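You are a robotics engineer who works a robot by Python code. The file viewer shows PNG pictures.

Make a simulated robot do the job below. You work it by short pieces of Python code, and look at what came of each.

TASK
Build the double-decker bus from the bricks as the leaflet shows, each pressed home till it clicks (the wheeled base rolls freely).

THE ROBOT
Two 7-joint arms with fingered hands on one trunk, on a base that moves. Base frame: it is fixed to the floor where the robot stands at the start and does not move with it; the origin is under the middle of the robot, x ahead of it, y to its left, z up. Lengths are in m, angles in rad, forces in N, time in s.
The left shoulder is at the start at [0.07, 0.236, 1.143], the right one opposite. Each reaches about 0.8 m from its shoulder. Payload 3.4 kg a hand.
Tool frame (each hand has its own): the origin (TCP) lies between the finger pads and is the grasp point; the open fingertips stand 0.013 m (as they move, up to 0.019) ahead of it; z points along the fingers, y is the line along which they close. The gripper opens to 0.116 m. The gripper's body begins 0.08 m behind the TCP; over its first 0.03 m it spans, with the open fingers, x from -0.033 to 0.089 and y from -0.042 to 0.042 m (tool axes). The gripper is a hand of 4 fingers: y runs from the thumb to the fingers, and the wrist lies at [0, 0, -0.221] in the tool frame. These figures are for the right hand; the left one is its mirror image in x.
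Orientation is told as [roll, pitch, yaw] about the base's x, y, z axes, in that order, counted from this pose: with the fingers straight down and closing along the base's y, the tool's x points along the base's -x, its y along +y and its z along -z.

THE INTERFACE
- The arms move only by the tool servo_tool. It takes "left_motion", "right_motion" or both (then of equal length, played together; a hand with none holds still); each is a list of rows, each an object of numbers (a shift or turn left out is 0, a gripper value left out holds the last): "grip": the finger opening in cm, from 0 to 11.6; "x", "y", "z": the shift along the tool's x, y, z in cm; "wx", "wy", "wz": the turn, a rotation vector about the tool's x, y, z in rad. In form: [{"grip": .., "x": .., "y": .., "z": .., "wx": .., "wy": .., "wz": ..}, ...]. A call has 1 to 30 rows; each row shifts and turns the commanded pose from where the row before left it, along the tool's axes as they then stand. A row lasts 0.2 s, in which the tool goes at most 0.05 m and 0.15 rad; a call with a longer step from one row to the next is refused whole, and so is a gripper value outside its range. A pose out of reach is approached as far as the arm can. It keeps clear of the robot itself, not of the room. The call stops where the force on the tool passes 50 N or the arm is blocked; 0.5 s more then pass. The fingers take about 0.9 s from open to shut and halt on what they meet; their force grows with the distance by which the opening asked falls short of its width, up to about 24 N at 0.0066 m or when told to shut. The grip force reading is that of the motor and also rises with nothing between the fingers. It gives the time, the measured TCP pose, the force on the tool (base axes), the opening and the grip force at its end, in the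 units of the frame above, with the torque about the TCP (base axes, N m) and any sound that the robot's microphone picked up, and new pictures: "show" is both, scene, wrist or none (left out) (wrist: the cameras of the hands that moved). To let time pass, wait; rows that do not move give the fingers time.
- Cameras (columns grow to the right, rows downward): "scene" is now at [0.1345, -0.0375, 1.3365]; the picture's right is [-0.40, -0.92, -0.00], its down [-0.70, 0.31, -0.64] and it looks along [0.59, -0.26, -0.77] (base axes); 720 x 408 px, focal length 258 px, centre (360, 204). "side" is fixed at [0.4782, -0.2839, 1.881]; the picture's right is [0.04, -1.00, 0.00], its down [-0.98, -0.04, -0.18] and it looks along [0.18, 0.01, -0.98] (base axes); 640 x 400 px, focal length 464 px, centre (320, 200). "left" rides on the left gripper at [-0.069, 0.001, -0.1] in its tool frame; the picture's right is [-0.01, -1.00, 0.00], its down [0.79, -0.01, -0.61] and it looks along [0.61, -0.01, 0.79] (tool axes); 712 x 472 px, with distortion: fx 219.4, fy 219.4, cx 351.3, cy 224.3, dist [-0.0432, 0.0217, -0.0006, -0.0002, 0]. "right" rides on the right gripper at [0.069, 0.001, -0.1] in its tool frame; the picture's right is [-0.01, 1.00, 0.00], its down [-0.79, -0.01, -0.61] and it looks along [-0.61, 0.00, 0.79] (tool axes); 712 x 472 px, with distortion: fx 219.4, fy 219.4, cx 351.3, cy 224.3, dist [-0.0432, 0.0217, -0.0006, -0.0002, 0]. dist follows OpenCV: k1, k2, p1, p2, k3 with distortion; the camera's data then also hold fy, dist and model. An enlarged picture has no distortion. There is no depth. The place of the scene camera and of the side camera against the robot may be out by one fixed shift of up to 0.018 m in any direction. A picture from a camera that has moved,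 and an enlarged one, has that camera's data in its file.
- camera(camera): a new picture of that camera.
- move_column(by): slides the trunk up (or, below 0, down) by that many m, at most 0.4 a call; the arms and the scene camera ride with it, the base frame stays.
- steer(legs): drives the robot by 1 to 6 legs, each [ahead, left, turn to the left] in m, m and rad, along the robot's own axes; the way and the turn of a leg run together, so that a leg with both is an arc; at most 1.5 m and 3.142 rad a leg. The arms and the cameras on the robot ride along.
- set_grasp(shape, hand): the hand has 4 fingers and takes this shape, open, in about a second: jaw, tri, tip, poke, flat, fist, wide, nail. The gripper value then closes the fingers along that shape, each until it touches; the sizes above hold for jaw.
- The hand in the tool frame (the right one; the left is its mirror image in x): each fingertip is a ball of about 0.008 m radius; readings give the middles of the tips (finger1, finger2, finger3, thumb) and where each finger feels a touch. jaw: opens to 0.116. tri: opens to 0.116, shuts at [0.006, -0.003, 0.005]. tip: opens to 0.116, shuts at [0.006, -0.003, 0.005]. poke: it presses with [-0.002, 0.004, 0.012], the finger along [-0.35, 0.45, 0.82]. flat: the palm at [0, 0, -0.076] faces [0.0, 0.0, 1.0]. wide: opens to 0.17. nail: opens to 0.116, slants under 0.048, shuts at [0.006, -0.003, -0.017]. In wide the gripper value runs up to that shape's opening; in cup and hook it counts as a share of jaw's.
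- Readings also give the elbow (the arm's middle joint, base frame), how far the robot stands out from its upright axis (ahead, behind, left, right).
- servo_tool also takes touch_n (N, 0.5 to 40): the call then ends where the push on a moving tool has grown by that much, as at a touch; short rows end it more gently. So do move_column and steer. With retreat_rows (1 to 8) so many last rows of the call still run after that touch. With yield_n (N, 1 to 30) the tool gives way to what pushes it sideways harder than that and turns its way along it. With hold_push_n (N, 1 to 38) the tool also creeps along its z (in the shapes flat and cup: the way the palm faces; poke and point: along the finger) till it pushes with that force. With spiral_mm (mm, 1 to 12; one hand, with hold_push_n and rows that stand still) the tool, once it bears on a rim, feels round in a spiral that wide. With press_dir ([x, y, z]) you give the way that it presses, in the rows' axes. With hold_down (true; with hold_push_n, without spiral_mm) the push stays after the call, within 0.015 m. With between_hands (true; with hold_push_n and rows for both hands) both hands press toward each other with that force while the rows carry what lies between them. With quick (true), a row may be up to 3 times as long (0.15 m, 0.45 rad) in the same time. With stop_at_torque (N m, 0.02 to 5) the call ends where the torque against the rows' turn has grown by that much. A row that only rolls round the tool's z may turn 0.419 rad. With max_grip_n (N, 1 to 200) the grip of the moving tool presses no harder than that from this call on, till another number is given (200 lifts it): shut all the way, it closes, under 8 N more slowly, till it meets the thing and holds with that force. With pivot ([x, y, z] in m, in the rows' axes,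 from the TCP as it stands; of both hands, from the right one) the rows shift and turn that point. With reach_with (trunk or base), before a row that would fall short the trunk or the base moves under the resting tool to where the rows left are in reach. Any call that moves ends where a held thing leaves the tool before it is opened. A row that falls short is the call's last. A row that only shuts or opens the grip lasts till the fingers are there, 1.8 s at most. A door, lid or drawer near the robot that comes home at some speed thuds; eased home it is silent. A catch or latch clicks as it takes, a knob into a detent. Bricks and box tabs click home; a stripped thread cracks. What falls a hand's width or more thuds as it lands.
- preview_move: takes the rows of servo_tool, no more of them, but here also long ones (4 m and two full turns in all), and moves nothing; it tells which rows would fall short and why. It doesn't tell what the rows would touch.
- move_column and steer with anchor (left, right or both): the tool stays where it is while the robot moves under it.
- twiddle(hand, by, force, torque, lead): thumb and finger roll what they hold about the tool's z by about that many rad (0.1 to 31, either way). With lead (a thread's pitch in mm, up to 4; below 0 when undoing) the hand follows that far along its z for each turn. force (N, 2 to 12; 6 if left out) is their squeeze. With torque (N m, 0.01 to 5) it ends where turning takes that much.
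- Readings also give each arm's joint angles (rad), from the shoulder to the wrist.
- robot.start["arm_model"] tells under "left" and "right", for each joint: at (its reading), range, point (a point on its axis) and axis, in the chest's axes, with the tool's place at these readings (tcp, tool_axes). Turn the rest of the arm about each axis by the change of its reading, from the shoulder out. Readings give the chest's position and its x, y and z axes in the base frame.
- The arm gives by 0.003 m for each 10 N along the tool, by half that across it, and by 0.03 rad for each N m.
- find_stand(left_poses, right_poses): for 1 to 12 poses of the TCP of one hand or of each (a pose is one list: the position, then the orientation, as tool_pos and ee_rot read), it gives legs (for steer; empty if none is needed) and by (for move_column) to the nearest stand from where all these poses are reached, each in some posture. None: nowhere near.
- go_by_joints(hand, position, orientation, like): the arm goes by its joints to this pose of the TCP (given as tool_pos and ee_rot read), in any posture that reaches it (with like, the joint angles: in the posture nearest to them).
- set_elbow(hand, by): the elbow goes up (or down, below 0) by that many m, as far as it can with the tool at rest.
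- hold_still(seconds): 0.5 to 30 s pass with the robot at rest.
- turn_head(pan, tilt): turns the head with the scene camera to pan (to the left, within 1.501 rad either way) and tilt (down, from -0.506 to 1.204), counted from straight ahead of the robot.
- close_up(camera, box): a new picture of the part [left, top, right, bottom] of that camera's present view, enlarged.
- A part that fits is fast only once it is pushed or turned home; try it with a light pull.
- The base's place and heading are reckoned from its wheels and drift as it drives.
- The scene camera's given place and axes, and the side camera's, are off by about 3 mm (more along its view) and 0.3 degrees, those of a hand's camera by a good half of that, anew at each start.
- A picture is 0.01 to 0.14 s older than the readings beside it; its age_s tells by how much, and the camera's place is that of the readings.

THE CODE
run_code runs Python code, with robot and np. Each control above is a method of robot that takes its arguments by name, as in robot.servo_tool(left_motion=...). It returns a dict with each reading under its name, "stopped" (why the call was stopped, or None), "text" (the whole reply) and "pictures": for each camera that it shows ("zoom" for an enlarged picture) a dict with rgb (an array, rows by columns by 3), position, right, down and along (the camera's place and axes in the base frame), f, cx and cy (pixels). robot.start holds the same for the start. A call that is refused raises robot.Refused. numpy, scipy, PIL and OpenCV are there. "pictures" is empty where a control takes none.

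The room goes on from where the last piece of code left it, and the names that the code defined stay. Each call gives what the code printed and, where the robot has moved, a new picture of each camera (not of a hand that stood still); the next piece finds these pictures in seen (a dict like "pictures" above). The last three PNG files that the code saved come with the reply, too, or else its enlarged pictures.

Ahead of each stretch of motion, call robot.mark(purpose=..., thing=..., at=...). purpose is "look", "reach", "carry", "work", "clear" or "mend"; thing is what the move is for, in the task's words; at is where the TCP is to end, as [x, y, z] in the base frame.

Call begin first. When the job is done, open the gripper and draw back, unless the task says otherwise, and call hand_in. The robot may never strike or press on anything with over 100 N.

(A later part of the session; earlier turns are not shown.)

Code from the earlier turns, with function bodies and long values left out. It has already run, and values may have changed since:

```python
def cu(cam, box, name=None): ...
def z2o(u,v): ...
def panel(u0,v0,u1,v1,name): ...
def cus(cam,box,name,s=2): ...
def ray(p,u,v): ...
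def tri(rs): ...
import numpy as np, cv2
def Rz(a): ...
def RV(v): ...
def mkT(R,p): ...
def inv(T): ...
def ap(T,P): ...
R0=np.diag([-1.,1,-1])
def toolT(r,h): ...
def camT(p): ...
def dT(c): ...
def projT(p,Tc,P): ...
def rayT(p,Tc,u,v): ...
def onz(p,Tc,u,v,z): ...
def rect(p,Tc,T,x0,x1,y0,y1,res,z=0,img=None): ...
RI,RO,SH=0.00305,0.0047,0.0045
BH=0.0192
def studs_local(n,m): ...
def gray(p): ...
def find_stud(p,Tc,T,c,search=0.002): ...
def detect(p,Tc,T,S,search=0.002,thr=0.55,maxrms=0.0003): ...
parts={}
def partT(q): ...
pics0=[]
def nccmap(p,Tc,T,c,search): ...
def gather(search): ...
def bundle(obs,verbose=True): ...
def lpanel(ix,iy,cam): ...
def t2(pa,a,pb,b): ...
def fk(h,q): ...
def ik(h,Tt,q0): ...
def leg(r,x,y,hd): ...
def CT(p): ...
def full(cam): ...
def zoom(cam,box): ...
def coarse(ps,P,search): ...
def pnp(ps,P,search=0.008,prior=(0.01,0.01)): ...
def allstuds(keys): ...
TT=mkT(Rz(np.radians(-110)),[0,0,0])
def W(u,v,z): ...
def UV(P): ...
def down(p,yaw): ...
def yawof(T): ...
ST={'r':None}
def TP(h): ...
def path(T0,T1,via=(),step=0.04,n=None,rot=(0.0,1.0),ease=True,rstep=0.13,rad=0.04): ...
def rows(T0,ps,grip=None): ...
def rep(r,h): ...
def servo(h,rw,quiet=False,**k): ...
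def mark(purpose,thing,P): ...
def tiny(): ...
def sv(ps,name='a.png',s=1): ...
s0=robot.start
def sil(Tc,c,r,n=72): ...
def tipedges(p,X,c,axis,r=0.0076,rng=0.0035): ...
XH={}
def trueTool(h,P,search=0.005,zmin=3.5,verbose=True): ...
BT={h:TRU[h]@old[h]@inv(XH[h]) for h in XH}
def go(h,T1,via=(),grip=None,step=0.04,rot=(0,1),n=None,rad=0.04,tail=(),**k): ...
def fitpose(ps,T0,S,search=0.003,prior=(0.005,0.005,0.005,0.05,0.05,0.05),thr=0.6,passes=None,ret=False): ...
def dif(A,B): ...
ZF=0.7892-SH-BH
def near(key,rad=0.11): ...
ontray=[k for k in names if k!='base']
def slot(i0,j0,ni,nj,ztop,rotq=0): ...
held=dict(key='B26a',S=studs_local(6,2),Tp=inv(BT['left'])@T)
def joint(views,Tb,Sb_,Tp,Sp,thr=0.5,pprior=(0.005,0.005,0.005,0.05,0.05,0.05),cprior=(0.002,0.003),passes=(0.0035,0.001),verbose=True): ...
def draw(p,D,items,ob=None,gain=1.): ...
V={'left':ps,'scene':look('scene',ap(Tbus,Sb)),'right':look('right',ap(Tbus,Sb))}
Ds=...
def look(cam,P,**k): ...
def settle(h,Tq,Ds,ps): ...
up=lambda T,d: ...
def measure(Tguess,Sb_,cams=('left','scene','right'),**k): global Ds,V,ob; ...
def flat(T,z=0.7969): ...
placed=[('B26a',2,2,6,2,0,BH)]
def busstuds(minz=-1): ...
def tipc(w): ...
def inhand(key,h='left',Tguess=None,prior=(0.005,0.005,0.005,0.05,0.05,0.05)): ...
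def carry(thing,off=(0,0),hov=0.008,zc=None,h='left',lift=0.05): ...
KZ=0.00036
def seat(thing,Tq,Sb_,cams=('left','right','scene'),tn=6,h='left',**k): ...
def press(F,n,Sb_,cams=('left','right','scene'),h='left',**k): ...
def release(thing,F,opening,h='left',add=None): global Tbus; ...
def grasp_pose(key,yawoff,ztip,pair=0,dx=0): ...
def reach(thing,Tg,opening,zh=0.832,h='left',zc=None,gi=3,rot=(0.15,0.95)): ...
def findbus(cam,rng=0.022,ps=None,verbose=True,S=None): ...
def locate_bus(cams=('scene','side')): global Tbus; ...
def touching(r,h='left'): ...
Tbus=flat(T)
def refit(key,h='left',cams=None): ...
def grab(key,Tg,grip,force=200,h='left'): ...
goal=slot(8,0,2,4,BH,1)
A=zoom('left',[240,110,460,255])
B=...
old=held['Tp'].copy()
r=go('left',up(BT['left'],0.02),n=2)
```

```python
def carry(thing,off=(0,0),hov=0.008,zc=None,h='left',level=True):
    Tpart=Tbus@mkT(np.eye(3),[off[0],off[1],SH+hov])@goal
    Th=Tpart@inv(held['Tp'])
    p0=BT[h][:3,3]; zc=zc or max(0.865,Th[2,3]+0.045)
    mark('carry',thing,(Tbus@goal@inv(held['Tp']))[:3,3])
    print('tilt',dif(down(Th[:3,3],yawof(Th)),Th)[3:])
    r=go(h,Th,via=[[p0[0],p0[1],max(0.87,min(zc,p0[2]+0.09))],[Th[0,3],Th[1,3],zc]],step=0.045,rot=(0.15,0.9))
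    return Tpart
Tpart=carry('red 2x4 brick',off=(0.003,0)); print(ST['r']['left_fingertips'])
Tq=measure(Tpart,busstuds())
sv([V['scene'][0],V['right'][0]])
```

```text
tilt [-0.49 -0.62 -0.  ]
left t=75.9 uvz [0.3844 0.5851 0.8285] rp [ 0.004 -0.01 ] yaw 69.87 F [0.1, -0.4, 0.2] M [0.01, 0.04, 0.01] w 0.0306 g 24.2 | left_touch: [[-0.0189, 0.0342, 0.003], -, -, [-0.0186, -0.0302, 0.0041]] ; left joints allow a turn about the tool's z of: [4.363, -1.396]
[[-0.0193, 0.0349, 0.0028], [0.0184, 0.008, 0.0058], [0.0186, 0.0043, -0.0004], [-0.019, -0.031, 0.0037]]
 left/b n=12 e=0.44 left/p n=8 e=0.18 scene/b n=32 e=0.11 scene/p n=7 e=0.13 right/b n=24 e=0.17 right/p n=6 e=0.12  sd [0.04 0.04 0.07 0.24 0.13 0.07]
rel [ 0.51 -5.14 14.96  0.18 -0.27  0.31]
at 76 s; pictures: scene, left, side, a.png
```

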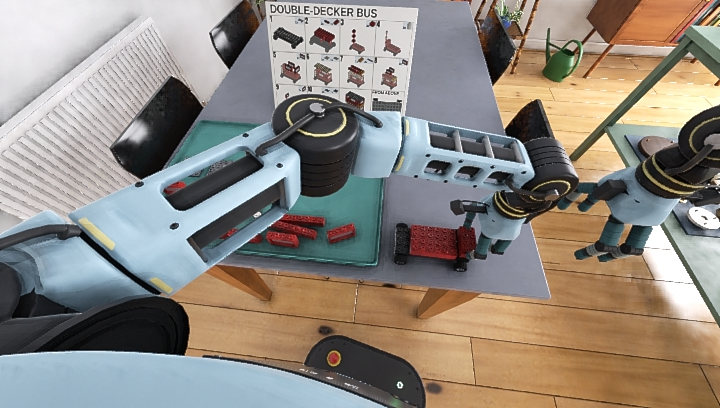

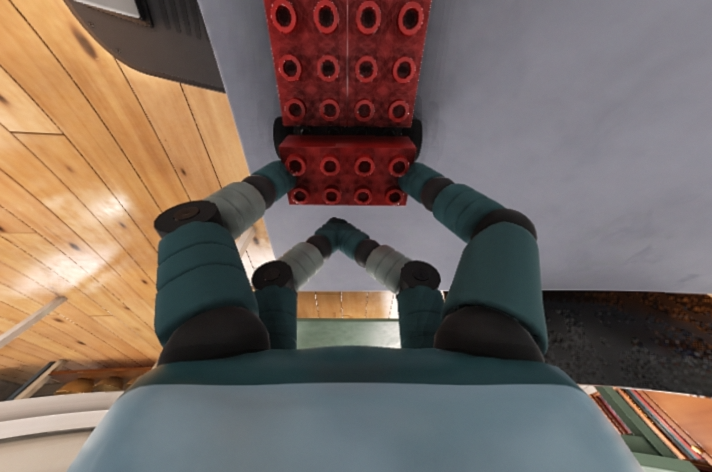

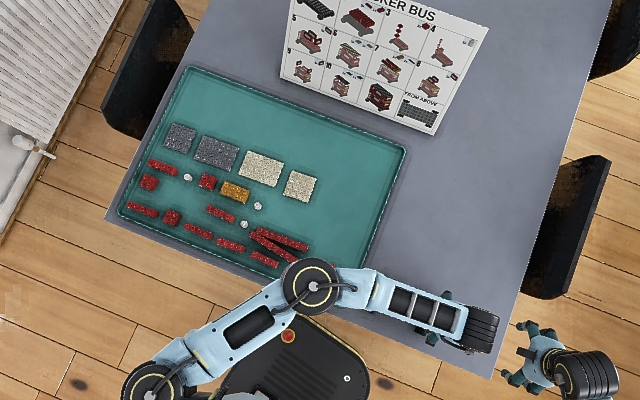

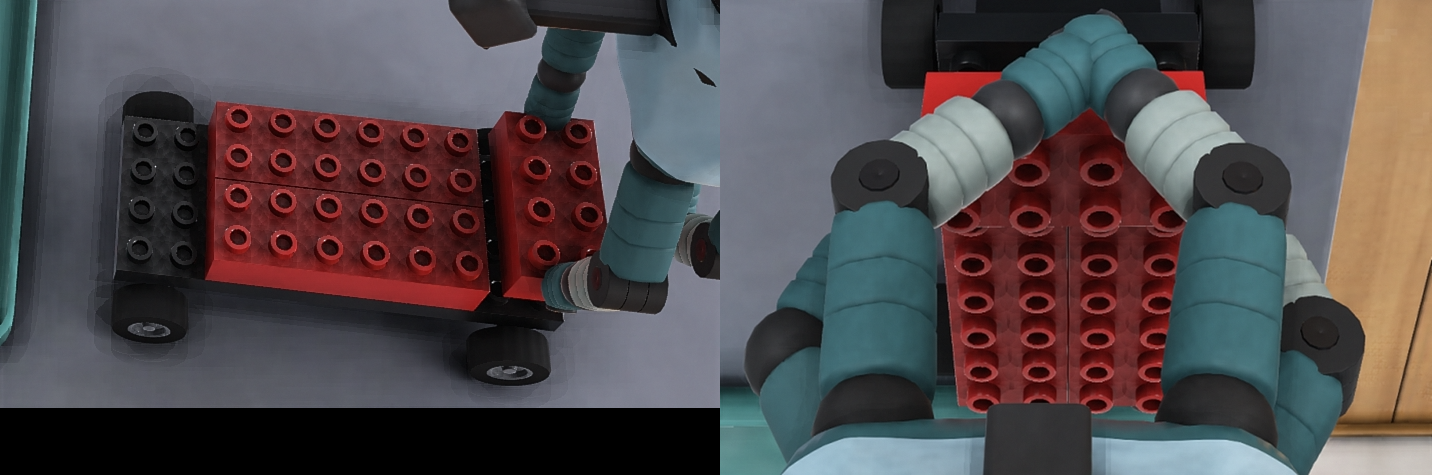

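```python
Tq,d,r=seat('red 2x4 brick',Tq,busstuds())
if abs(d[0])<0.6 and abs(d[1])<0.6 and d[2]<3.8:
    Tq,d,r=press(29,7,busstuds())
print({c:dif(Tbus,inv(Ds[c])@Tbus) for c in Ds})
sv([V['scene'][0],V['right'][0]])
```

```text
touch [0.6, -0.5, 2.0] [0.02, 0.03, -0.02] []
 left/b n=12 e=0.37 left/p n=8 e=0.33 right/b n=18 e=0.13 right/p n=6 e=0.17 scene/b n=32 e=0.07 scene/p n=7 e=0.16  sd [0.03 0.03 0.07 0.25 0.14 0.08]
rel [ 1.1   0.32  4.11 -0.18 -0.17 -0.17]
{'left': array([-1.87,  1.22, -0.53,  0.08,  0.06, -0.  ]), 'right': array([ 0.22,  2.15, -0.38, -0.14, -0.06,  0.09]), 'scene': array([-0.42,  0.11,  0.15,  0.  ,  0.05,  0.01])}
at 78 s; pictures: scene, left, side, a.png
```

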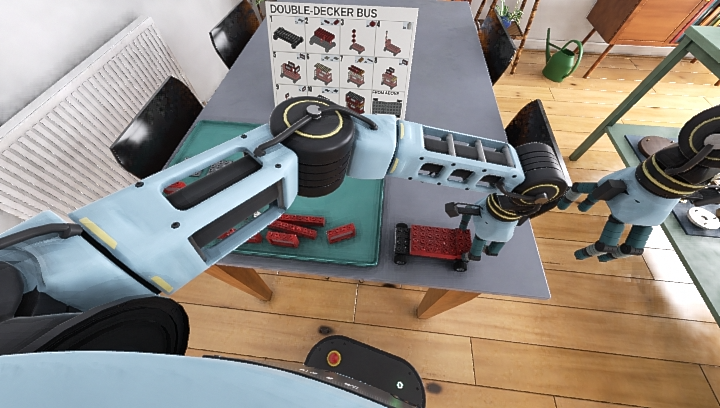

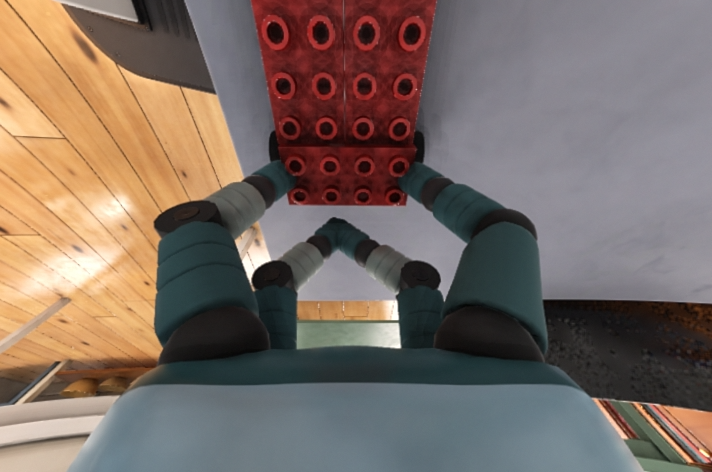

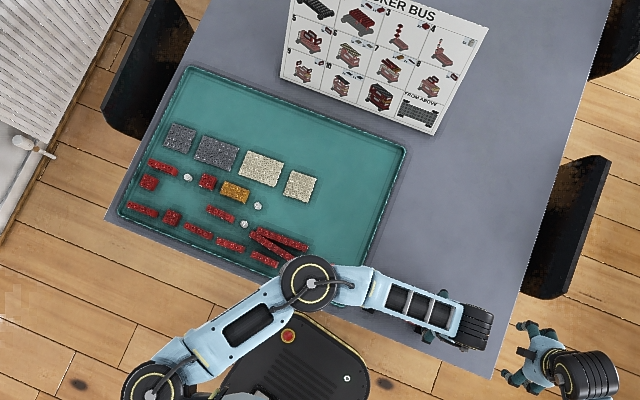

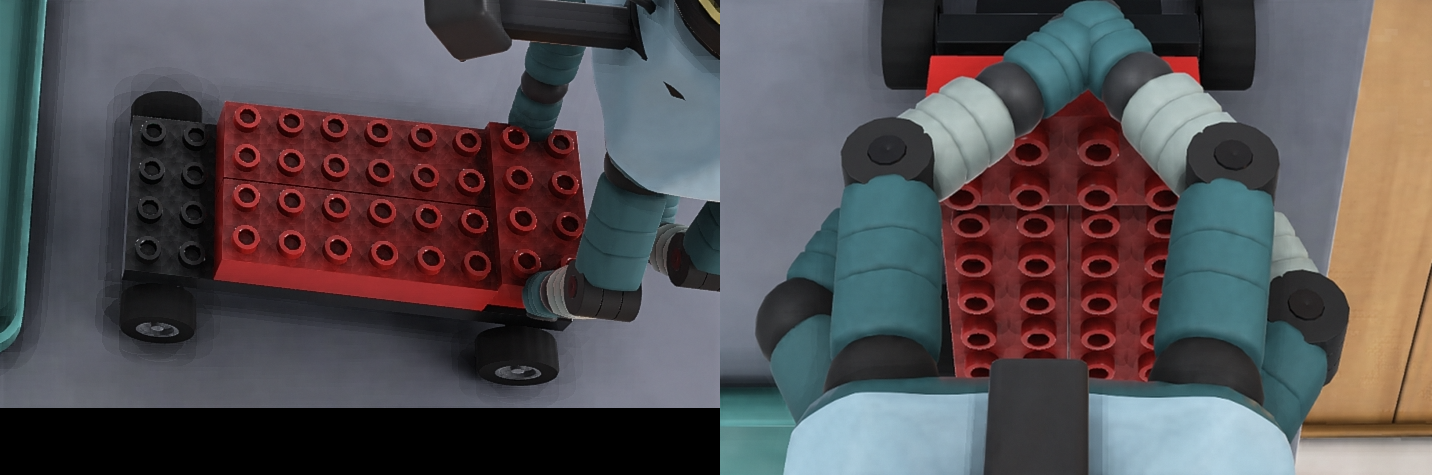

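```python
Tq,d,r=seat('red 2x4 brick',Tq,busstuds())
if abs(d[0])<0.6 and abs(d[1])<0.6 and d[2]<3.8:
    Tq,d,r=press(29,7,busstuds())
print({c:dif(Tbus,inv(Ds[c])@Tbus) for c in Ds})
tiny()
```

```text
touch [0.8, 0.5, 0.6] [-0.02, -0.05, 0.0] []
 left/b n=12 e=0.28 left/p n=8 e=0.13 right/b n=15 e=0.20 right/p n=6 e=0.11 scene/b n=32 e=0.11 scene/p n=7 e=0.09  sd [0.03 0.03 0.07 0.24 0.14 0.07]
rel [ 0.02 -0.01  3.18 -0.15 -0.05 -0.01]
left t=81.3 uvz [0.379  0.5845 0.8107] rp [ 0.01  -0.019] yaw 69.30 F [1.7, -0.4, 26.3] M [0.48, -0.1, 0.01] w 0.0312 g 23.8 | left_touch: [[-0.0187, 0.0341, 0.0035], -, -, [-0.0183, -0.0304, 0.0026]] ; left joints allow a turn about the tool's z of: [4.363, -1.571] ; heard: click
[[-0.0193, 0.0349, 0.0028], [0.0184, 0.008, 0.0058], [0.0186, 0.0043, -0.0004], [-0.0185, -0.0311, 0.0037]]
 left/b n=12 e=0.25 left/p n=8 e=0.14 right/b n=11 e=0.16 right/p n=6 e=0.11 scene/b n=32 e=0.09 scene/p n=7 e=0.07  sd [0.03 0.03 0.07 0.24 0.14 0.07]
rel [ 0.02 -0.02 -0.06 -0.18 -0.06 -0.01]
{'left': array([-1.65,  1.64, -0.49, -0.08,  0.  , -0.07]), 'right': array([-0.85,  0.86, -0.3 , -0.15,  0.01, -0.02]), 'scene': array([-0.98, -0.  ,  0.16,  0.02,  0.03, -0.03])}
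at 81 s; pictures: scene, left, side, t.png
```

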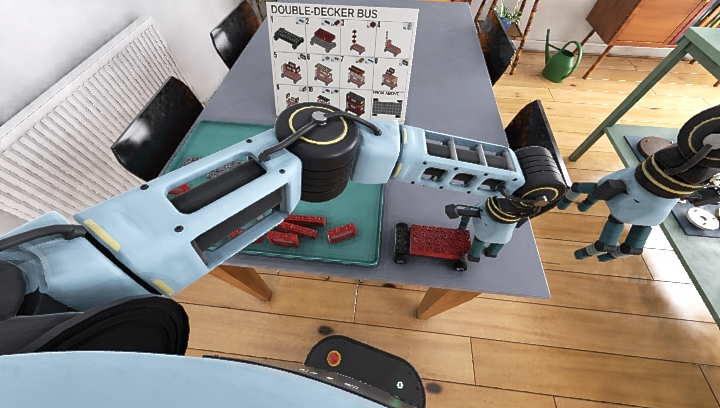

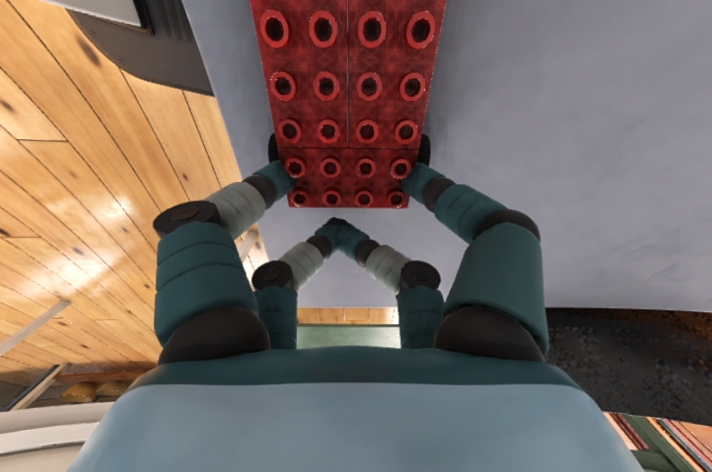

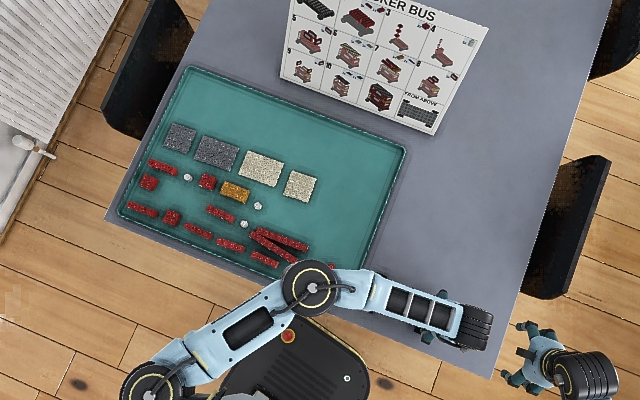

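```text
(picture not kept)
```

```python
def release(thing,F,opening,h='left',add=None,extra=0.0):
    d=max(0,KZ*F+extra)*100
    mark('clear',thing,TP(h)[:3,3]+[0,0,0.04])
    rw=([dict(z=-d*0.6),dict(z=-d*0.4)] if d>0.5 else [dict(z=-d)] if d>0.05 else [])+[dict(grip=opening)]
    r=servo(h,rw); print(r[h+'_fingertips'])
    if add: placed.append(add); ontray.remove(add[0])
    global Tbus
    p0=full(h); BT[h]=CT(p0)@inv(XH[h])
    ok=(not touching(r,h)) and r[h+'_grasp_force']<1.5 and abs(r[h+'_ft_force'][2])<2.5
    print('free' if ok else 'NOT FREE')
    return ok
ok=release('red 2x4 brick',26,8.4,add=('B24',8,0,2,4,0,BH))
# tray rim profiles
ims=[]
for (u0,v0,hor) in ((-0.06,0.525,True),(-0.418,0.70,False)):
    for cam in ('scene','side','left'):
        cand=[p for p in pics0 if p['cam']==cam]+[dict(s0['pictures'][cam],cam=cam,T=camT(s0['pictures'][cam])@dT(np.zeros(6)))]
        P=W(u0,v0,0.775)
        for p in cand:
            uv=projT(p,CT(p),P[None])[0]
            if 15<uv[0]<p['rgb'].shape[1]-15 and 15<uv[1]<p['rgb'].shape[0]-15 and 'dist' not in p:
                T=TT@mkT(Rz(0 if hor else np.pi/2*-1),[u0,v0,0.7655])
                im=rect(p,CT(p),T,-0.015,0.015,-0.03,0.03,0.00015)[::-1].copy()
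                for k in range(-30,31,10): cv2.line(im,(0,int((30-k)/0.15)),(15,int((30-k)/0.15)),(255,255,0)); cv2.putText(im,str(k),(16,int((30-k)/0.15)+4),0,0.4,(255,255,0))
                c=ap(inv(T),CT(p)[:3,3]); print(hor,cam,c); ims.append(im); break
sv(ims)
```

```text
left t=83.2 uvz [0.3783 0.5847 0.8102] rp [ 0.011 -0.011] yaw 69.47 F [-0.1, 0.5, -0.2] M [0.0, 0.01, -0.03] w 0.0831 g 0.2 | left joints allow a turn about the tool's z of: [4.363, -1.396]
[[-0.0189, 0.051, 0.005], [0.0194, 0.05, 0.0044], [0.0195, -0.049, 0.0044], [-0.0191, -0.0503, 0.0039]]
free
True scene [ 0.0549 -0.3784  0.5705]
True side [0.1694 0.027  1.1214]
True left [-0.1666  0.049   0.4191]
False scene [0.5534 0.4129 0.5705]
False side [0.148  0.5274 1.1214]
at 83 s; pictures: scene, left, side, a.png
```

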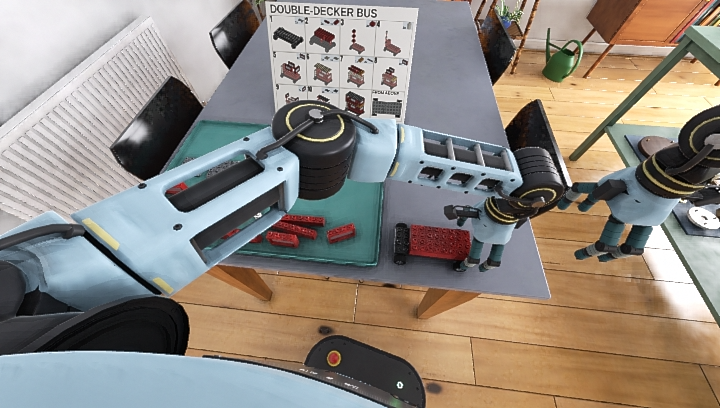

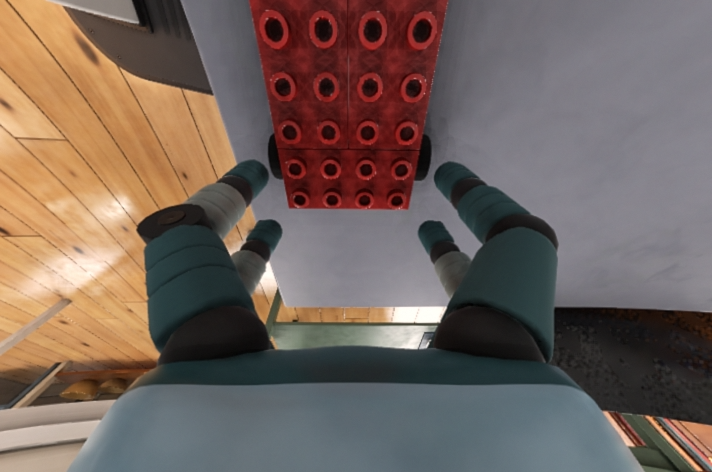

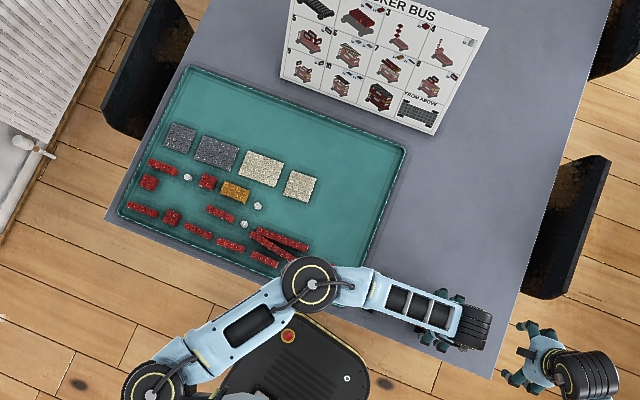

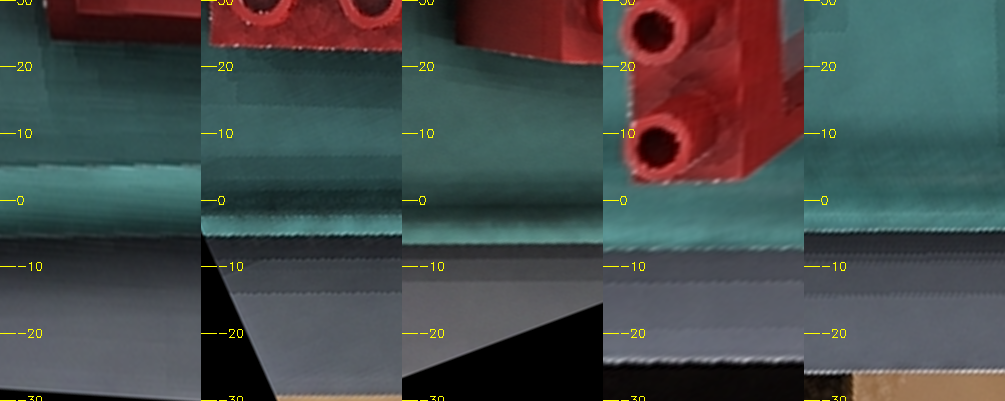

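```python
lib7=r'''
def finger_spheres(x,yt,zt=0.005):
    sy=np.sign(yt); B=np.array([0.028,-0.082]); E=np.array([abs(yt),zt]); L1,L2=0.046,0.052
    d=np.linalg.norm(E-B); d=min(d,L1+L2-1e-5); a=(L1*L1-L2*L2+d*d)/(2*d); hh=np.sqrt(max(L1*L1-a*a,0)); e=(E-B)/np.linalg.norm(E-B)
    K=B+a*e+hh*np.array([e[1],-e[0]])
    out=[]
    for t in np.linspace(0,1,18): p=E+(K-E)*t; out.append([x,sy*p[0],p[1],np.interp(t,[0,0.4,0.8,1],[0.008,0.0087,0.01,0.0125])])
    for t in np.linspace(0.1,1,8): p=K+(B-K)*t; out.append([x,sy*p[0],p[1],0.012])
    return np.array(out)
def hand_spheres(w_cam,w_far):
    """openings of the camera-side pair (x=-19) and of the far pair"""
    return {n:finger_spheres(x,s*(w/2+0.008)) for n,x,s,w in (('f1',-.019,1,w_cam),('th',-.019,-1,w_cam),('f2',.019,1,w_far),('f3',.019,-1,w_far))}
def sd_box(P,hx,hy,z0,z1):
    q=np.stack([np.abs(P[:,0])-hx,np.abs(P[:,1])-hy,np.abs(P[:,2]-(z0+z1)/2)-(z1-z0)/2],1)
    return np.linalg.norm(np.maximum(q,0),axis=1)+np.minimum(q.max(1),0)
def sd_cyl(P,c,r,z0,z1):
    q=np.stack([np.hypot(P[:,0]-c[0],P[:,1]-c[1])-r,np.abs(P[:,2]-(z0+z1)/2)-(z1-z0)/2],1)
    return np.linalg.norm(np.maximum(q,0),axis=1)+np.minimum(q.max(1),0)
def sd_part(P,T,n,m,h):
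    L=ap(inv(T),P)
    d=sd_cyl(L,(0,0),0.008,-SH-h,-SH) if n*m==1 else sd_box(L,n*0.008,m*0.008,-SH-h,-SH)
    for c in studs_local(n,m): d=np.minimum(d,sd_cyl(L,c,RO,-SH,0))
    return d
def obstacles(skip=(),pl=None):
    ob={}
    for k in ontray:
        if k not in skip: q=parts[k]; ob[k]=(lambda P,q=q: sd_part(P,partT(q),q['n'],q['m'],q['h']))
    ob['rimN']=lambda P: sd_box(UV(P)-[-0.118,0.522,0],0.3,0.002,0.76,0.7778)
    ob['rimL']=lambda P: sd_box(UV(P)-[-0.416,0.73,0],0.002,0.21,0.76,0.7778)
    ob['base']=lambda P: sd_part(P,Tbus,10,4,0.007)
    ob['wheels']=lambda P: np.min([sd_box(ap(inv(Tbus),P)-[a*0.0653,b*0.04,0],0.011,0.0056,-0.035,-0.0095) for a in (-1,1) for b in (-1,1)],0)
    for k,i0,j0,ni,nj,zb,zt in (placed if pl is None else pl):
        if k not in skip: ob['@'+k]=(lambda P,T=Tbus@slot(i0,j0,ni,nj,zt),ni=ni,nj=nj,h=zt-zb: sd_part(P,T,ni,nj,h))
    return ob
def clearance(T,ws,skip=(),pl=None,show=0.006):
    res={}
    for w in ws:
        for n,S in hand_spheres(*w).items():
            P=ap(T,S[:,:3])
            for k,f in obstacles(skip,pl).items():
                d=(f(P)-S[:,3]).min()
                if d<show and d<res.get((n,k),1): res[n,k]=d
    return {a+'-'+b:round(float(v)*1000,1) for (a,b),v in sorted(res.items(),key=lambda t:t[1])}
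'''
open('lib7.py','w').write(lib7); exec(lib7)
def gp(key,yaw,ztip,pair=-1,off=(0,0)):
    """tool pose: pair's midpoint at the part centre + off (tool x,y)"""
    q=parts[key]; R=Rz(yaw)@R0
    return mkT(R,np.array([q['x'],q['y'],ZF+ztip])+R@[off[0],off[1],0]-R@[pair*0.019,0,0.005])
def sweep(wo,wc): return [(wo,wo),(wc,wo*0.66),(wc,wo*0.33),(wc,-0.006)]
for k,yo,off in (('Q1',np.pi/2,0),('Q2',np.pi/2,0),('Q3',np.pi,-0.005),('Q3',np.pi,-0.004)):
    print(k,clearance(gp(k,parts[k]['a']+yo,0.0135,off=(off,0)),sweep(0.039,0.02),skip=[k]))
def tool_at(goal,yaw_rel,ztip_below_top,pair=-1,off=(0,0)):
    T=Tbus@goal; R=Rz(np.arctan2(Tbus[1,0],Tbus[0,0])+yaw_rel)@R0
    return mkT(R,T[:3,3]-[0,0,SH+ztip_below_top]+R@[off[0],off[1],0]-R@[pair*0.019,0,0.005])
for lv in range(3):
    print(lv,clearance(tool_at(slot(0,2,2,2,BH*(lv+1)),0 if lv<2 else np.pi/2,0.0055,off=(0 if lv<2 else -0.005,0)),sweep(0.05,0.02)))
pl=placed+[('T',0,2,2,2,0,3*BH)]
for lv in range(3):
    for ang in range(-180,180,15):
        c=clearance(tool_at(slot(0,0,1,1,BH*(lv+1)),np.radians(ang),0.0055),sweep(0.026,0.006),pl=pl,show=0.004)
        if not c or min(c.values())>-1: print(lv,ang,'yaw',ang-110,c)
```

```text
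Q1 {'th-Y24': 0.6, 'f1-O1': 3.1, 'f3-W2': 5.2}
Q2 {'f2-rimL': 2.6, 'f1-rimL': 3.4}
Q3 {'f1-rimN': 1.0, 'f2-rimN': 1.2, 'f2-W4': 1.6, 'f3-W4': 2.6}
Q3 {'f2-W4': 0.6, 'f1-rimN': 1.0, 'f2-rimN': 1.2, 'f3-W4': 1.6}
0 {'th-base': 2.6, 'f1-base': 4.3}
1 {}
2 {}
0 45 yaw -65 {'f1-@T': 2.6, 'f1-base': 3.2, 'th-base': 3.2, 'th-@B26b': 3.2}
1 45 yaw -65 {'f1-@T': 2.6}
1 60 yaw -50 {}
1 75 yaw -35 {}
1 90 yaw -20 {'th-@B26b': 3.2}
1 105 yaw -5 {}
1 120 yaw 10 {'th-@T': -0.1}
2 45 yaw -65 {'f1-@T': 3.2}
2 60 yaw -50 {}
2 75 yaw -35 {}
2 90 yaw -20 {}
2 105 yaw -5 {}
2 120 yaw 10 {'th-@T': 3.2}
at 83 s; pictures: none, as the robot has not moved
```

```python
def reach(thing,Tg,opening,zh=0.832,h='left',zc=None,rot=(0.15,0.95)):
    T1=Tg.copy(); T1[2,3]=zh; p0=BT[h][:3,3]; zc=zc or max(0.87,p0[2]+0.06)
    mark('reach',thing,Tg[:3,3])
    ps=path(BT[h],T1,[[p0[0],p0[1],zc],[T1[0,3],T1[1,3],max(zh+0.025,0.86)]],step=0.045,rot=rot,rad=0.03)
    gi=max(4,len(ps)//3)
    r=servo(h,rows(BT[h],ps,{gi:opening})); BT[h]=T1; return r
def arrive(key,h='left'):
    T=trueTool(h,near(key)); print('arrive',dif(BT[h],T)); BT[h]=T
    refit(key); return locate_bus()
Tg=gp('Q1',parts['Q1']['a']+np.pi/2,0.013,off=(0,0.0012))
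r=reach('red 2x2 brick',Tg,3.9); arrive('Q1'); print(r['left_fingertips']); tiny()
```

```text
left t=87.8 uvz [-0.2436  0.6558  0.8286] rp [-0.003  0.001] yaw -18.48 F [-1.1, -0.1, -0.5] M [-0.01, -0.02, 0.02] w 0.0378 g 0.0 | left joints allow a turn about the tool's z of: [1.745, -4.189]
left pnp [-0.     -0.0014 -0.0004  0.      0.0002  0.0002] 24 0.07
arrive [ 3.64  0.51  2.37  0.14 -0.   -0.42]
refit Q1 4 0.11 [-0.04  0.01 -0.   -0.   -0.   -0.01]
bus scene 40 0.05 peak 25.5/22.0 [0.2975 0.5817 0.7972] [-1.19  0.12  0.28  0.05  0.06 -0.01]
bus side 36 0.04 peak 21.0/18.3 [0.2975 0.5816 0.797 ] [-1.13  0.04  0.06  0.02  0.03 -0.04]
[[-0.0191, 0.0272, 0.0047], [0.0189, 0.0273, 0.0048], [0.0192, -0.0269, 0.0038], [-0.0193, -0.0274, 0.0051]]
at 88 s; pictures: scene, left, side, t.png
```

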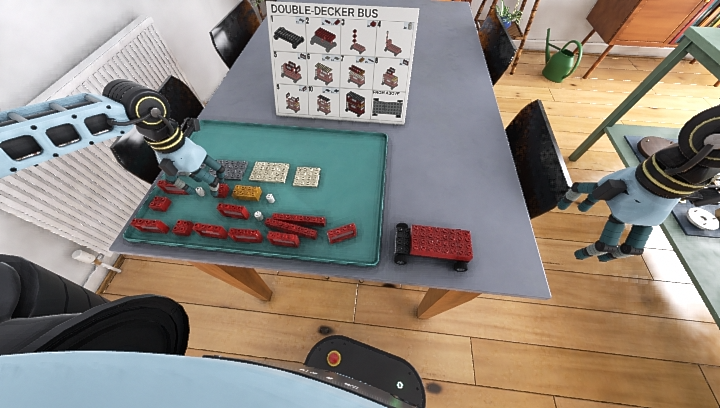

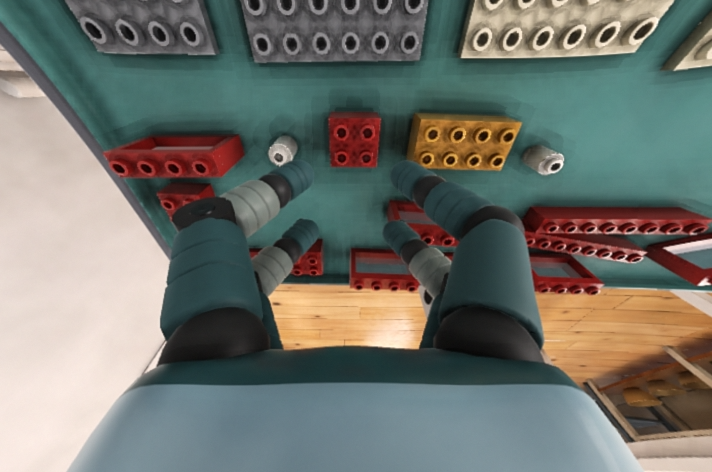

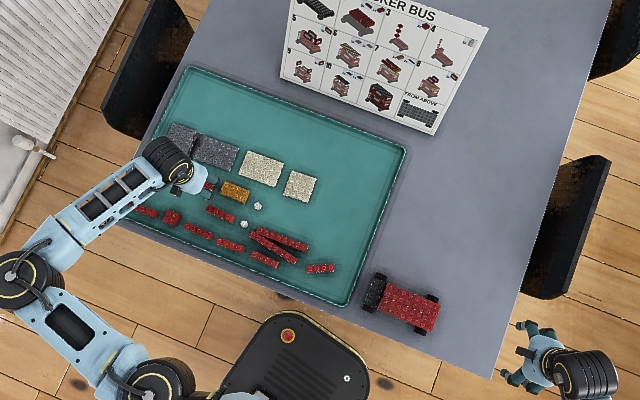

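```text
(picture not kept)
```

```python
def grab(key,Tg,force,h='left',wait=2,grip=0,need=0.6):
    mid=Tg[:3,3]+[0,0,min(0.034,(BT[h][2,3]-Tg[2,3])*0.75)]
    r=go(h,Tg,via=[mid],step=0.018,rad=0.008,rot=(0,0.4),tail=[dict(grip=grip)]+[{}]*wait,max_grip_n=force)
    for k in range(3):
        if r[h+'_grasp_force']>=need*min(force,24) or r['stopped']: break
        r=servo(h,[{},{}])
    print(r[h+'_fingertips']); inhand(key); print('in tool',held['Tp'][:3,3]); return r
Tg=gp('Q1',parts['Q1']['a']+np.pi/2,0.013,off=(0,0.0008))
r=grab('Q1',Tg,16)
def symfix(goal_,yaw_want):
    """choose the quarter turn of the goal for which the tool's yaw is nearest to yaw_want"""
    n,m=parts[held['key']]['n'],parts[held['key']]['m']; best=None
    for k in ((0,1,2,3) if n==m else (0,2)):
        g=goal_@mkT(Rz(k*np.pi/2),[0,0,0]); y=yawof(Tbus@g@inv(held['Tp'])); e=abs((y-yaw_want+np.pi)%(2*np.pi)-np.pi)
        if best is None or e<best[0]: best=(e,g)
    return best[1]
goal=symfix(slot(0,2,2,2,BH),np.radians(-110))
if r['left_grasp_force']>8:
    Tpart=carry('red 2x2 brick',off=(-0.003,0)); print(ST['r']['left_fingertips'])
    Tq=measure(Tpart,busstuds())
    sv([V['scene'][0],V['right'][0]])
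```

```text
left t=90.8 uvz [-0.2431  0.6577  0.7839] rp [-0.004 -0.003] yaw -18.94 F [-0.1, 0.3, 3.7] M [-0.01, -0.05, 0.0] w 0.0136 g 4.7 | left joints allow a turn about the tool's z of: [1.745, -4.189]
left t=91.5 uvz [-0.2429  0.6578  0.7825] rp [-0.004 -0.001] yaw -18.94 F [1.0, -1.0, 1.6] M [0.04, -0.03, -0.03] w 0.0084 g 15.6 | left joints allow a turn about the tool's z of: [1.745, -4.189]
[[-0.0191, 0.0215, 0.0054], [0.0188, 0.003, 0.003], [0.0193, -0.0053, 0.0053], [-0.0188, -0.015, 0.0051]]
inhand 4 0.05 [-3.76 -0.39 -0.58 -0.64  0.11 -0.05]
in tool [-0.0186  0.003  -0.0051]
tilt [ 0.11 -0.64  0.  ]
left t=96.6 uvz [0.2108 0.5949 0.8225] rp [-0.006 -0.01 ] yaw -110.95 F [-0.6, 0.5, 0.3] M [0.0, -0.03, -0.03] w 0.0083 g 16.3 | left_touch: [[-0.0191, 0.0191, 0.0048], -, -, [-0.0189, -0.0123, 0.004]] ; left joints allow a turn about the tool's z of: [1.396, -4.887]
[[-0.0191, 0.0215, 0.0054], [0.019, -0.0021, 0.0025], [0.0194, -0.007, 0.0065], [-0.019, -0.0142, 0.0039]]
 left/b n=9 e=0.28 left/p n=4 e=0.11 scene/b n=33 e=0.07 scene/p n=1 e=0.12 right/b n=36 e=0.11 right/p n=4 e=0.10  sd [0.04 0.07 0.09 0.32 0.36 0.16]
rel [ 1.93 -2.97 12.33  0.37 -0.93 -0.48]
at 97 s; pictures: scene, left, side, a.png
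```

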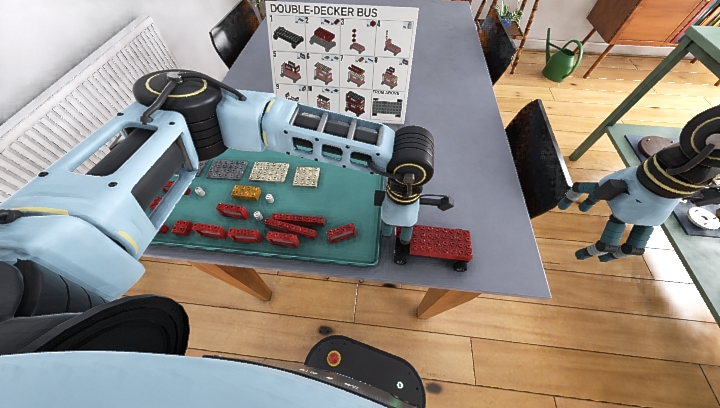

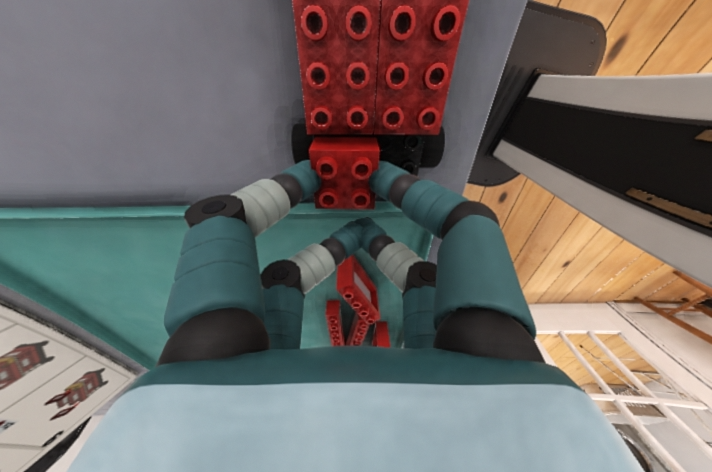

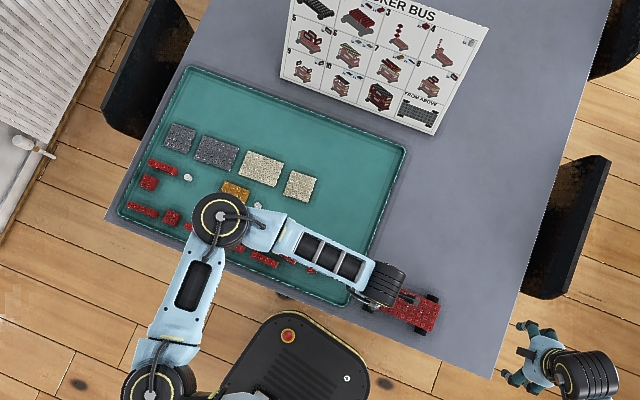

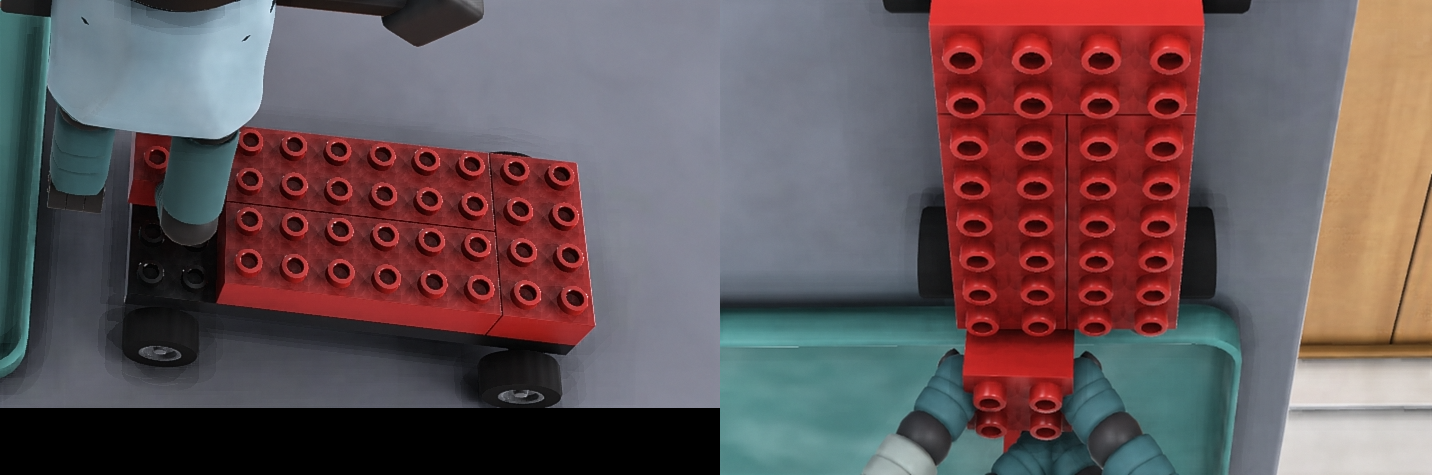

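```python
def heard(r): return [l for l in r['text'].split('\n') if 'heard' in l]
def fit_home(thing,Tq,F,n=6,tn=4,cams=('left','right','scene'),tol=0.6,S=None,**k):
    S=busstuds() if S is None else S
    for it in range(3):
        Tq,d,r=seat(thing,Tq,S,cams=cams,tn=tn,**k)
        if abs(d[0])<tol and abs(d[1])<tol and d[2]<3.8: break
        if np.hypot(d[0],d[1])>3 or d[2]>5.5: return Tq,d,r,False
    else: return Tq,d,r,False
    if d[2]<0.4 and any('click' in l for l in heard(r)): return Tq,d,r,True
    Tq,d,r=press(F,n,S,cams=cams,**k)
    print({c:dif(Tbus,inv(Ds[c])@Tbus) for c in Ds if c=='scene'})
    return Tq,d,r,(abs(d[2])<0.4 and any('click' in l for l in heard(r)))
Tq,d,r,ok=fit_home('red 2x2 brick',Tq,15); print(ok)
if ok: ok=release('red 2x2 brick',r['left_ft_force'][2],5.2,add=('Q1',0,2,2,2,0,BH))
tiny()
```

```text
touch [-1.4, 0.5, 2.6] [-0.01, -0.01, -0.02] []
 left/b n=12 e=0.34 left/p n=4 e=0.07 right/b n=36 e=0.13 right/p n=4 e=0.06 scene/b n=32 e=0.07 scene/p n=1 e=0.05  sd [0.03 0.07 0.09 0.32 0.36 0.16]
rel [-1.48 -0.27  4.09 -0.18 -0.35  0.1 ]
touch [0.4, 0.8, -1.9] [0.02, -0.02, -0.03] []
 left/b n=12 e=0.35 left/p n=4 e=0.07 right/b n=36 e=0.14 right/p n=4 e=0.07 scene/b n=31 e=0.06 scene/p n=1 e=0.02  sd [0.03 0.07 0.09 0.32 0.37 0.16]
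rel [ 0.19  0.02  3.08 -0.17  0.35  0.09]
left t=101.5 uvz [0.2152 0.5947 0.809 ] rp [ 0.023 -0.014] yaw -110.38 F [-0.4, 0.5, 14.3] M [-0.28, -0.01, 0.0] w 0.009 g 15.3 | left_touch: [[-0.0189, 0.0199, 0.0047], -, -, [-0.0184, -0.0125, 0.0042]] ; left joints allow a turn about the tool's z of: [1.396, -4.887] ; heard: click
[[-0.0191, 0.0215, 0.0054], [0.019, -0.0021, 0.0025], [0.0194, -0.007, 0.0065], [-0.0188, -0.0135, 0.0041]]
 left/b n=13 e=0.27 left/p n=4 e=0.15 right/b n=36 e=0.14 right/p n=4 e=0.13 scene/b n=31 e=0.07 scene/p n=1 e=0.11  sd [0.03 0.07 0.09 0.33 0.37 0.16]
rel [ 0.02 -0.02 -0.05 -0.12 -0.22 -0.05]
{'scene': array([ 0.35, -0.1 , -0.04,  0.03, -0.01,  0.12])}
True
left t=103.8 uvz [0.2125 0.5965 0.8075] rp [ 0.016 -0.007] yaw -110.49 F [-0.5, 0.4, -0.8] M [0.02, -0.01, 0.03] w 0.0508 g 0.0 | left joints allow a turn about the tool's z of: [1.396, -4.887]
[[-0.0186, 0.0336, 0.0041], [0.0188, 0.0338, 0.0058], [0.0189, -0.0335, 0.0054], [-0.0189, -0.0328, 0.0053]]
free
at 104 s; pictures: scene, left, side, t.png
```

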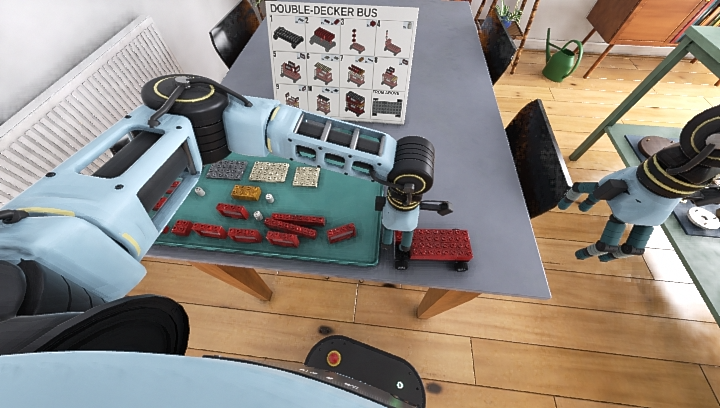

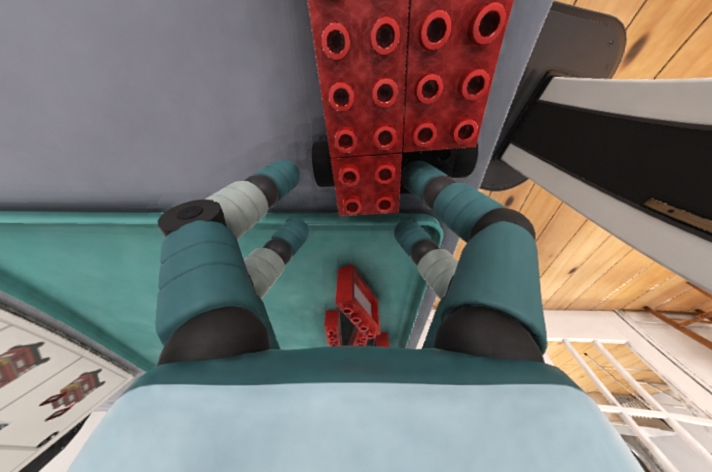

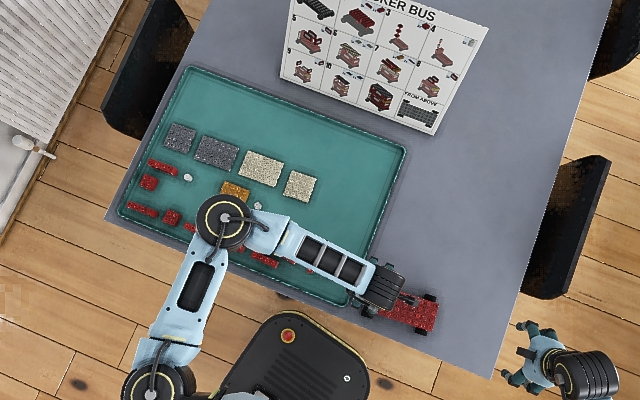

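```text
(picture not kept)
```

```python
def searchbus(cam,angs=np.radians([-4,-2,0,2,4]),piv=0.065):
    global Tbus
    T0=Tbus.copy(); S=busstuds(); ps=look(cam,np.concatenate([ap(Tbus,S+[d,e,0]) for d in (-.012,.012) for e in (-.008,.008)])); best=None
    for a in angs:
        Tbus=T0@mkT(np.eye(3),[piv,0,0])@mkT(Rz(a),[0,0,0])@mkT(np.eye(3),[-piv,0,0])
        T,n,e,_=findbus(cam,ps=ps,verbose=False)
        if e<0.4 and (best is None or n>best[1]): best=(T,n,e)
    Tbus=T0; print('search',best[1:],dif(T0,best[0])); Tbus=flat(best[0])
searchbus('scene')
print(ap(inv(Tbus),ap(BT['left'],np.array(ST['r']['left_fingertips']))))
print(clearance(BT['left'],[(0.051,0.051)]))
```

```text
search (33, np.float64(0.0474116642106992)) [-1.56 -6.44  0.06  0.01  0.03  5.54]
[[-0.0595  0.0569  0.0071]
 [-0.0967  0.0607  0.0052]
 [-0.1032 -0.0063  0.0043]
 [-0.0655 -0.0092  0.0046]]
{'th-base': -2.7, 'th-@Q1': 1.9}
at 104 s; pictures: 466_zoom.png
```

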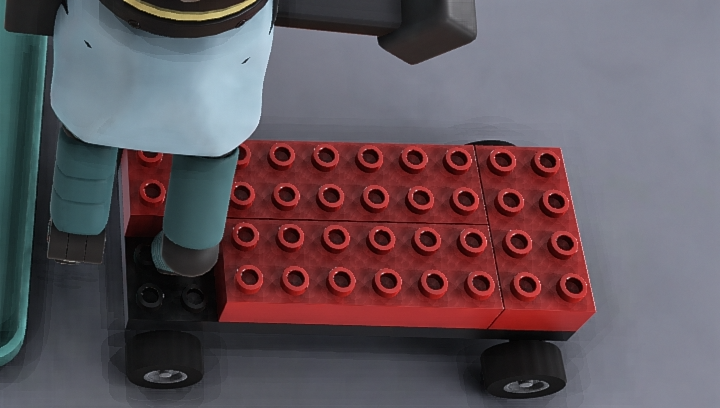

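```python
def liftoff(thing,dz=0.025,h='left'):
    r=go(h,up(BT[h],dz),n=2)
    T,n,e,ps=findbus('scene')
    return (not touching(r,h)) and n>=5 and abs(T[2,3]-0.7969)<0.0015
if liftoff('red 2x2 brick'):
    Tg=gp('Q2',parts['Q2']['a']+np.pi/2,0.013)
    r=reach('second red 2x2 brick',Tg,4.1,zc=0.875,rot=(0,0.9)); arrive('Q2'); print(r['left_fingertips'])
tiny()
```

```text
left t=104.9 uvz [0.2144 0.5956 0.832 ] rp [ 0.019 -0.005] yaw -110.55 F [-0.1, -0.2, 0.9] M [-0.02, -0.02, 0.0] w 0.0512 g 0.0 | left joints allow a turn about the tool's z of: [1.396, -4.712]
bus scene 35 0.03 peak 22.4/19.5 [0.2959 0.5753 0.7969] [ 0.07  0.07 -0.01 -0.    0.02 -0.01]
left t=109.3 uvz [-0.3734  0.6024  0.8309] rp [-0.007  0.003] yaw -21.17 F [-0.6, 0.2, 0.0] M [-0.05, 0.04, -0.03] w 0.0404 g 0.0 | left joints allow a turn about the tool's z of: [1.222, -4.538]
left pnp [-0.0001 -0.0013  0.0001  0.0043 -0.0009  0.0007] 15 0.115
arrive [-1.09 -2.05  1.93  0.2   0.09 -0.08]
refit Q2 4 0.04 [-0.02  0.08 -0.02  0.    0.   -0.03]
bus scene 38 0.03 peak 26.0/22.9 [0.2958 0.5753 0.797 ] [ 0.    0.01  0.06  0.02 -0.01 -0.03]
bus side 36 0.04 peak 22.7/20.1 [0.2958 0.5751 0.797 ] [-0.04 -0.13  0.09  0.01  0.02 -0.03]
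[[-0.0192, 0.0296, 0.0054], [0.0189, 0.028, 0.0049], [0.019, -0.0278, 0.0036], [-0.0195, -0.0289, 0.0045]]
at 109 s; pictures: scene, left, side, t.png
```

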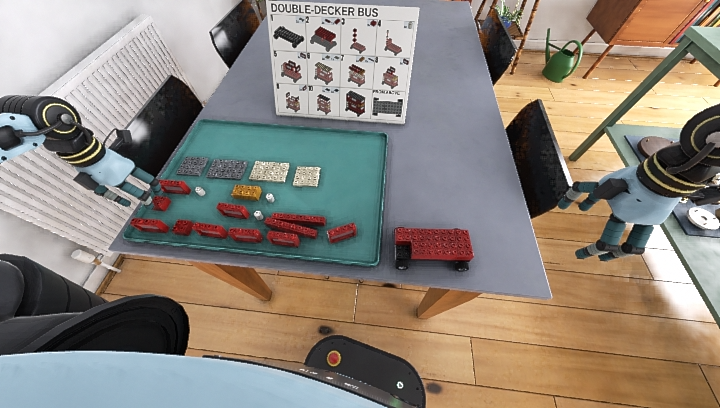

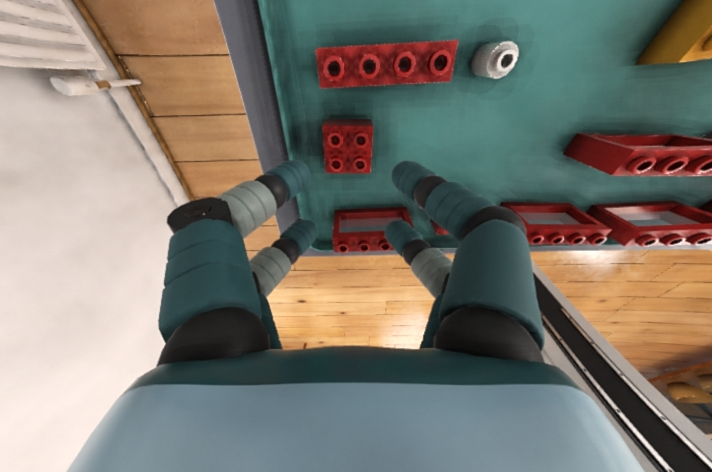

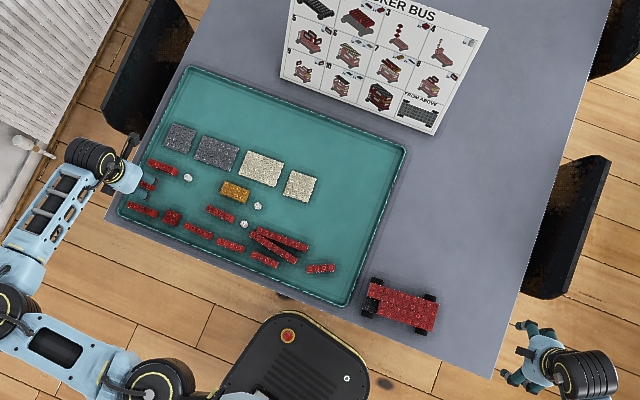

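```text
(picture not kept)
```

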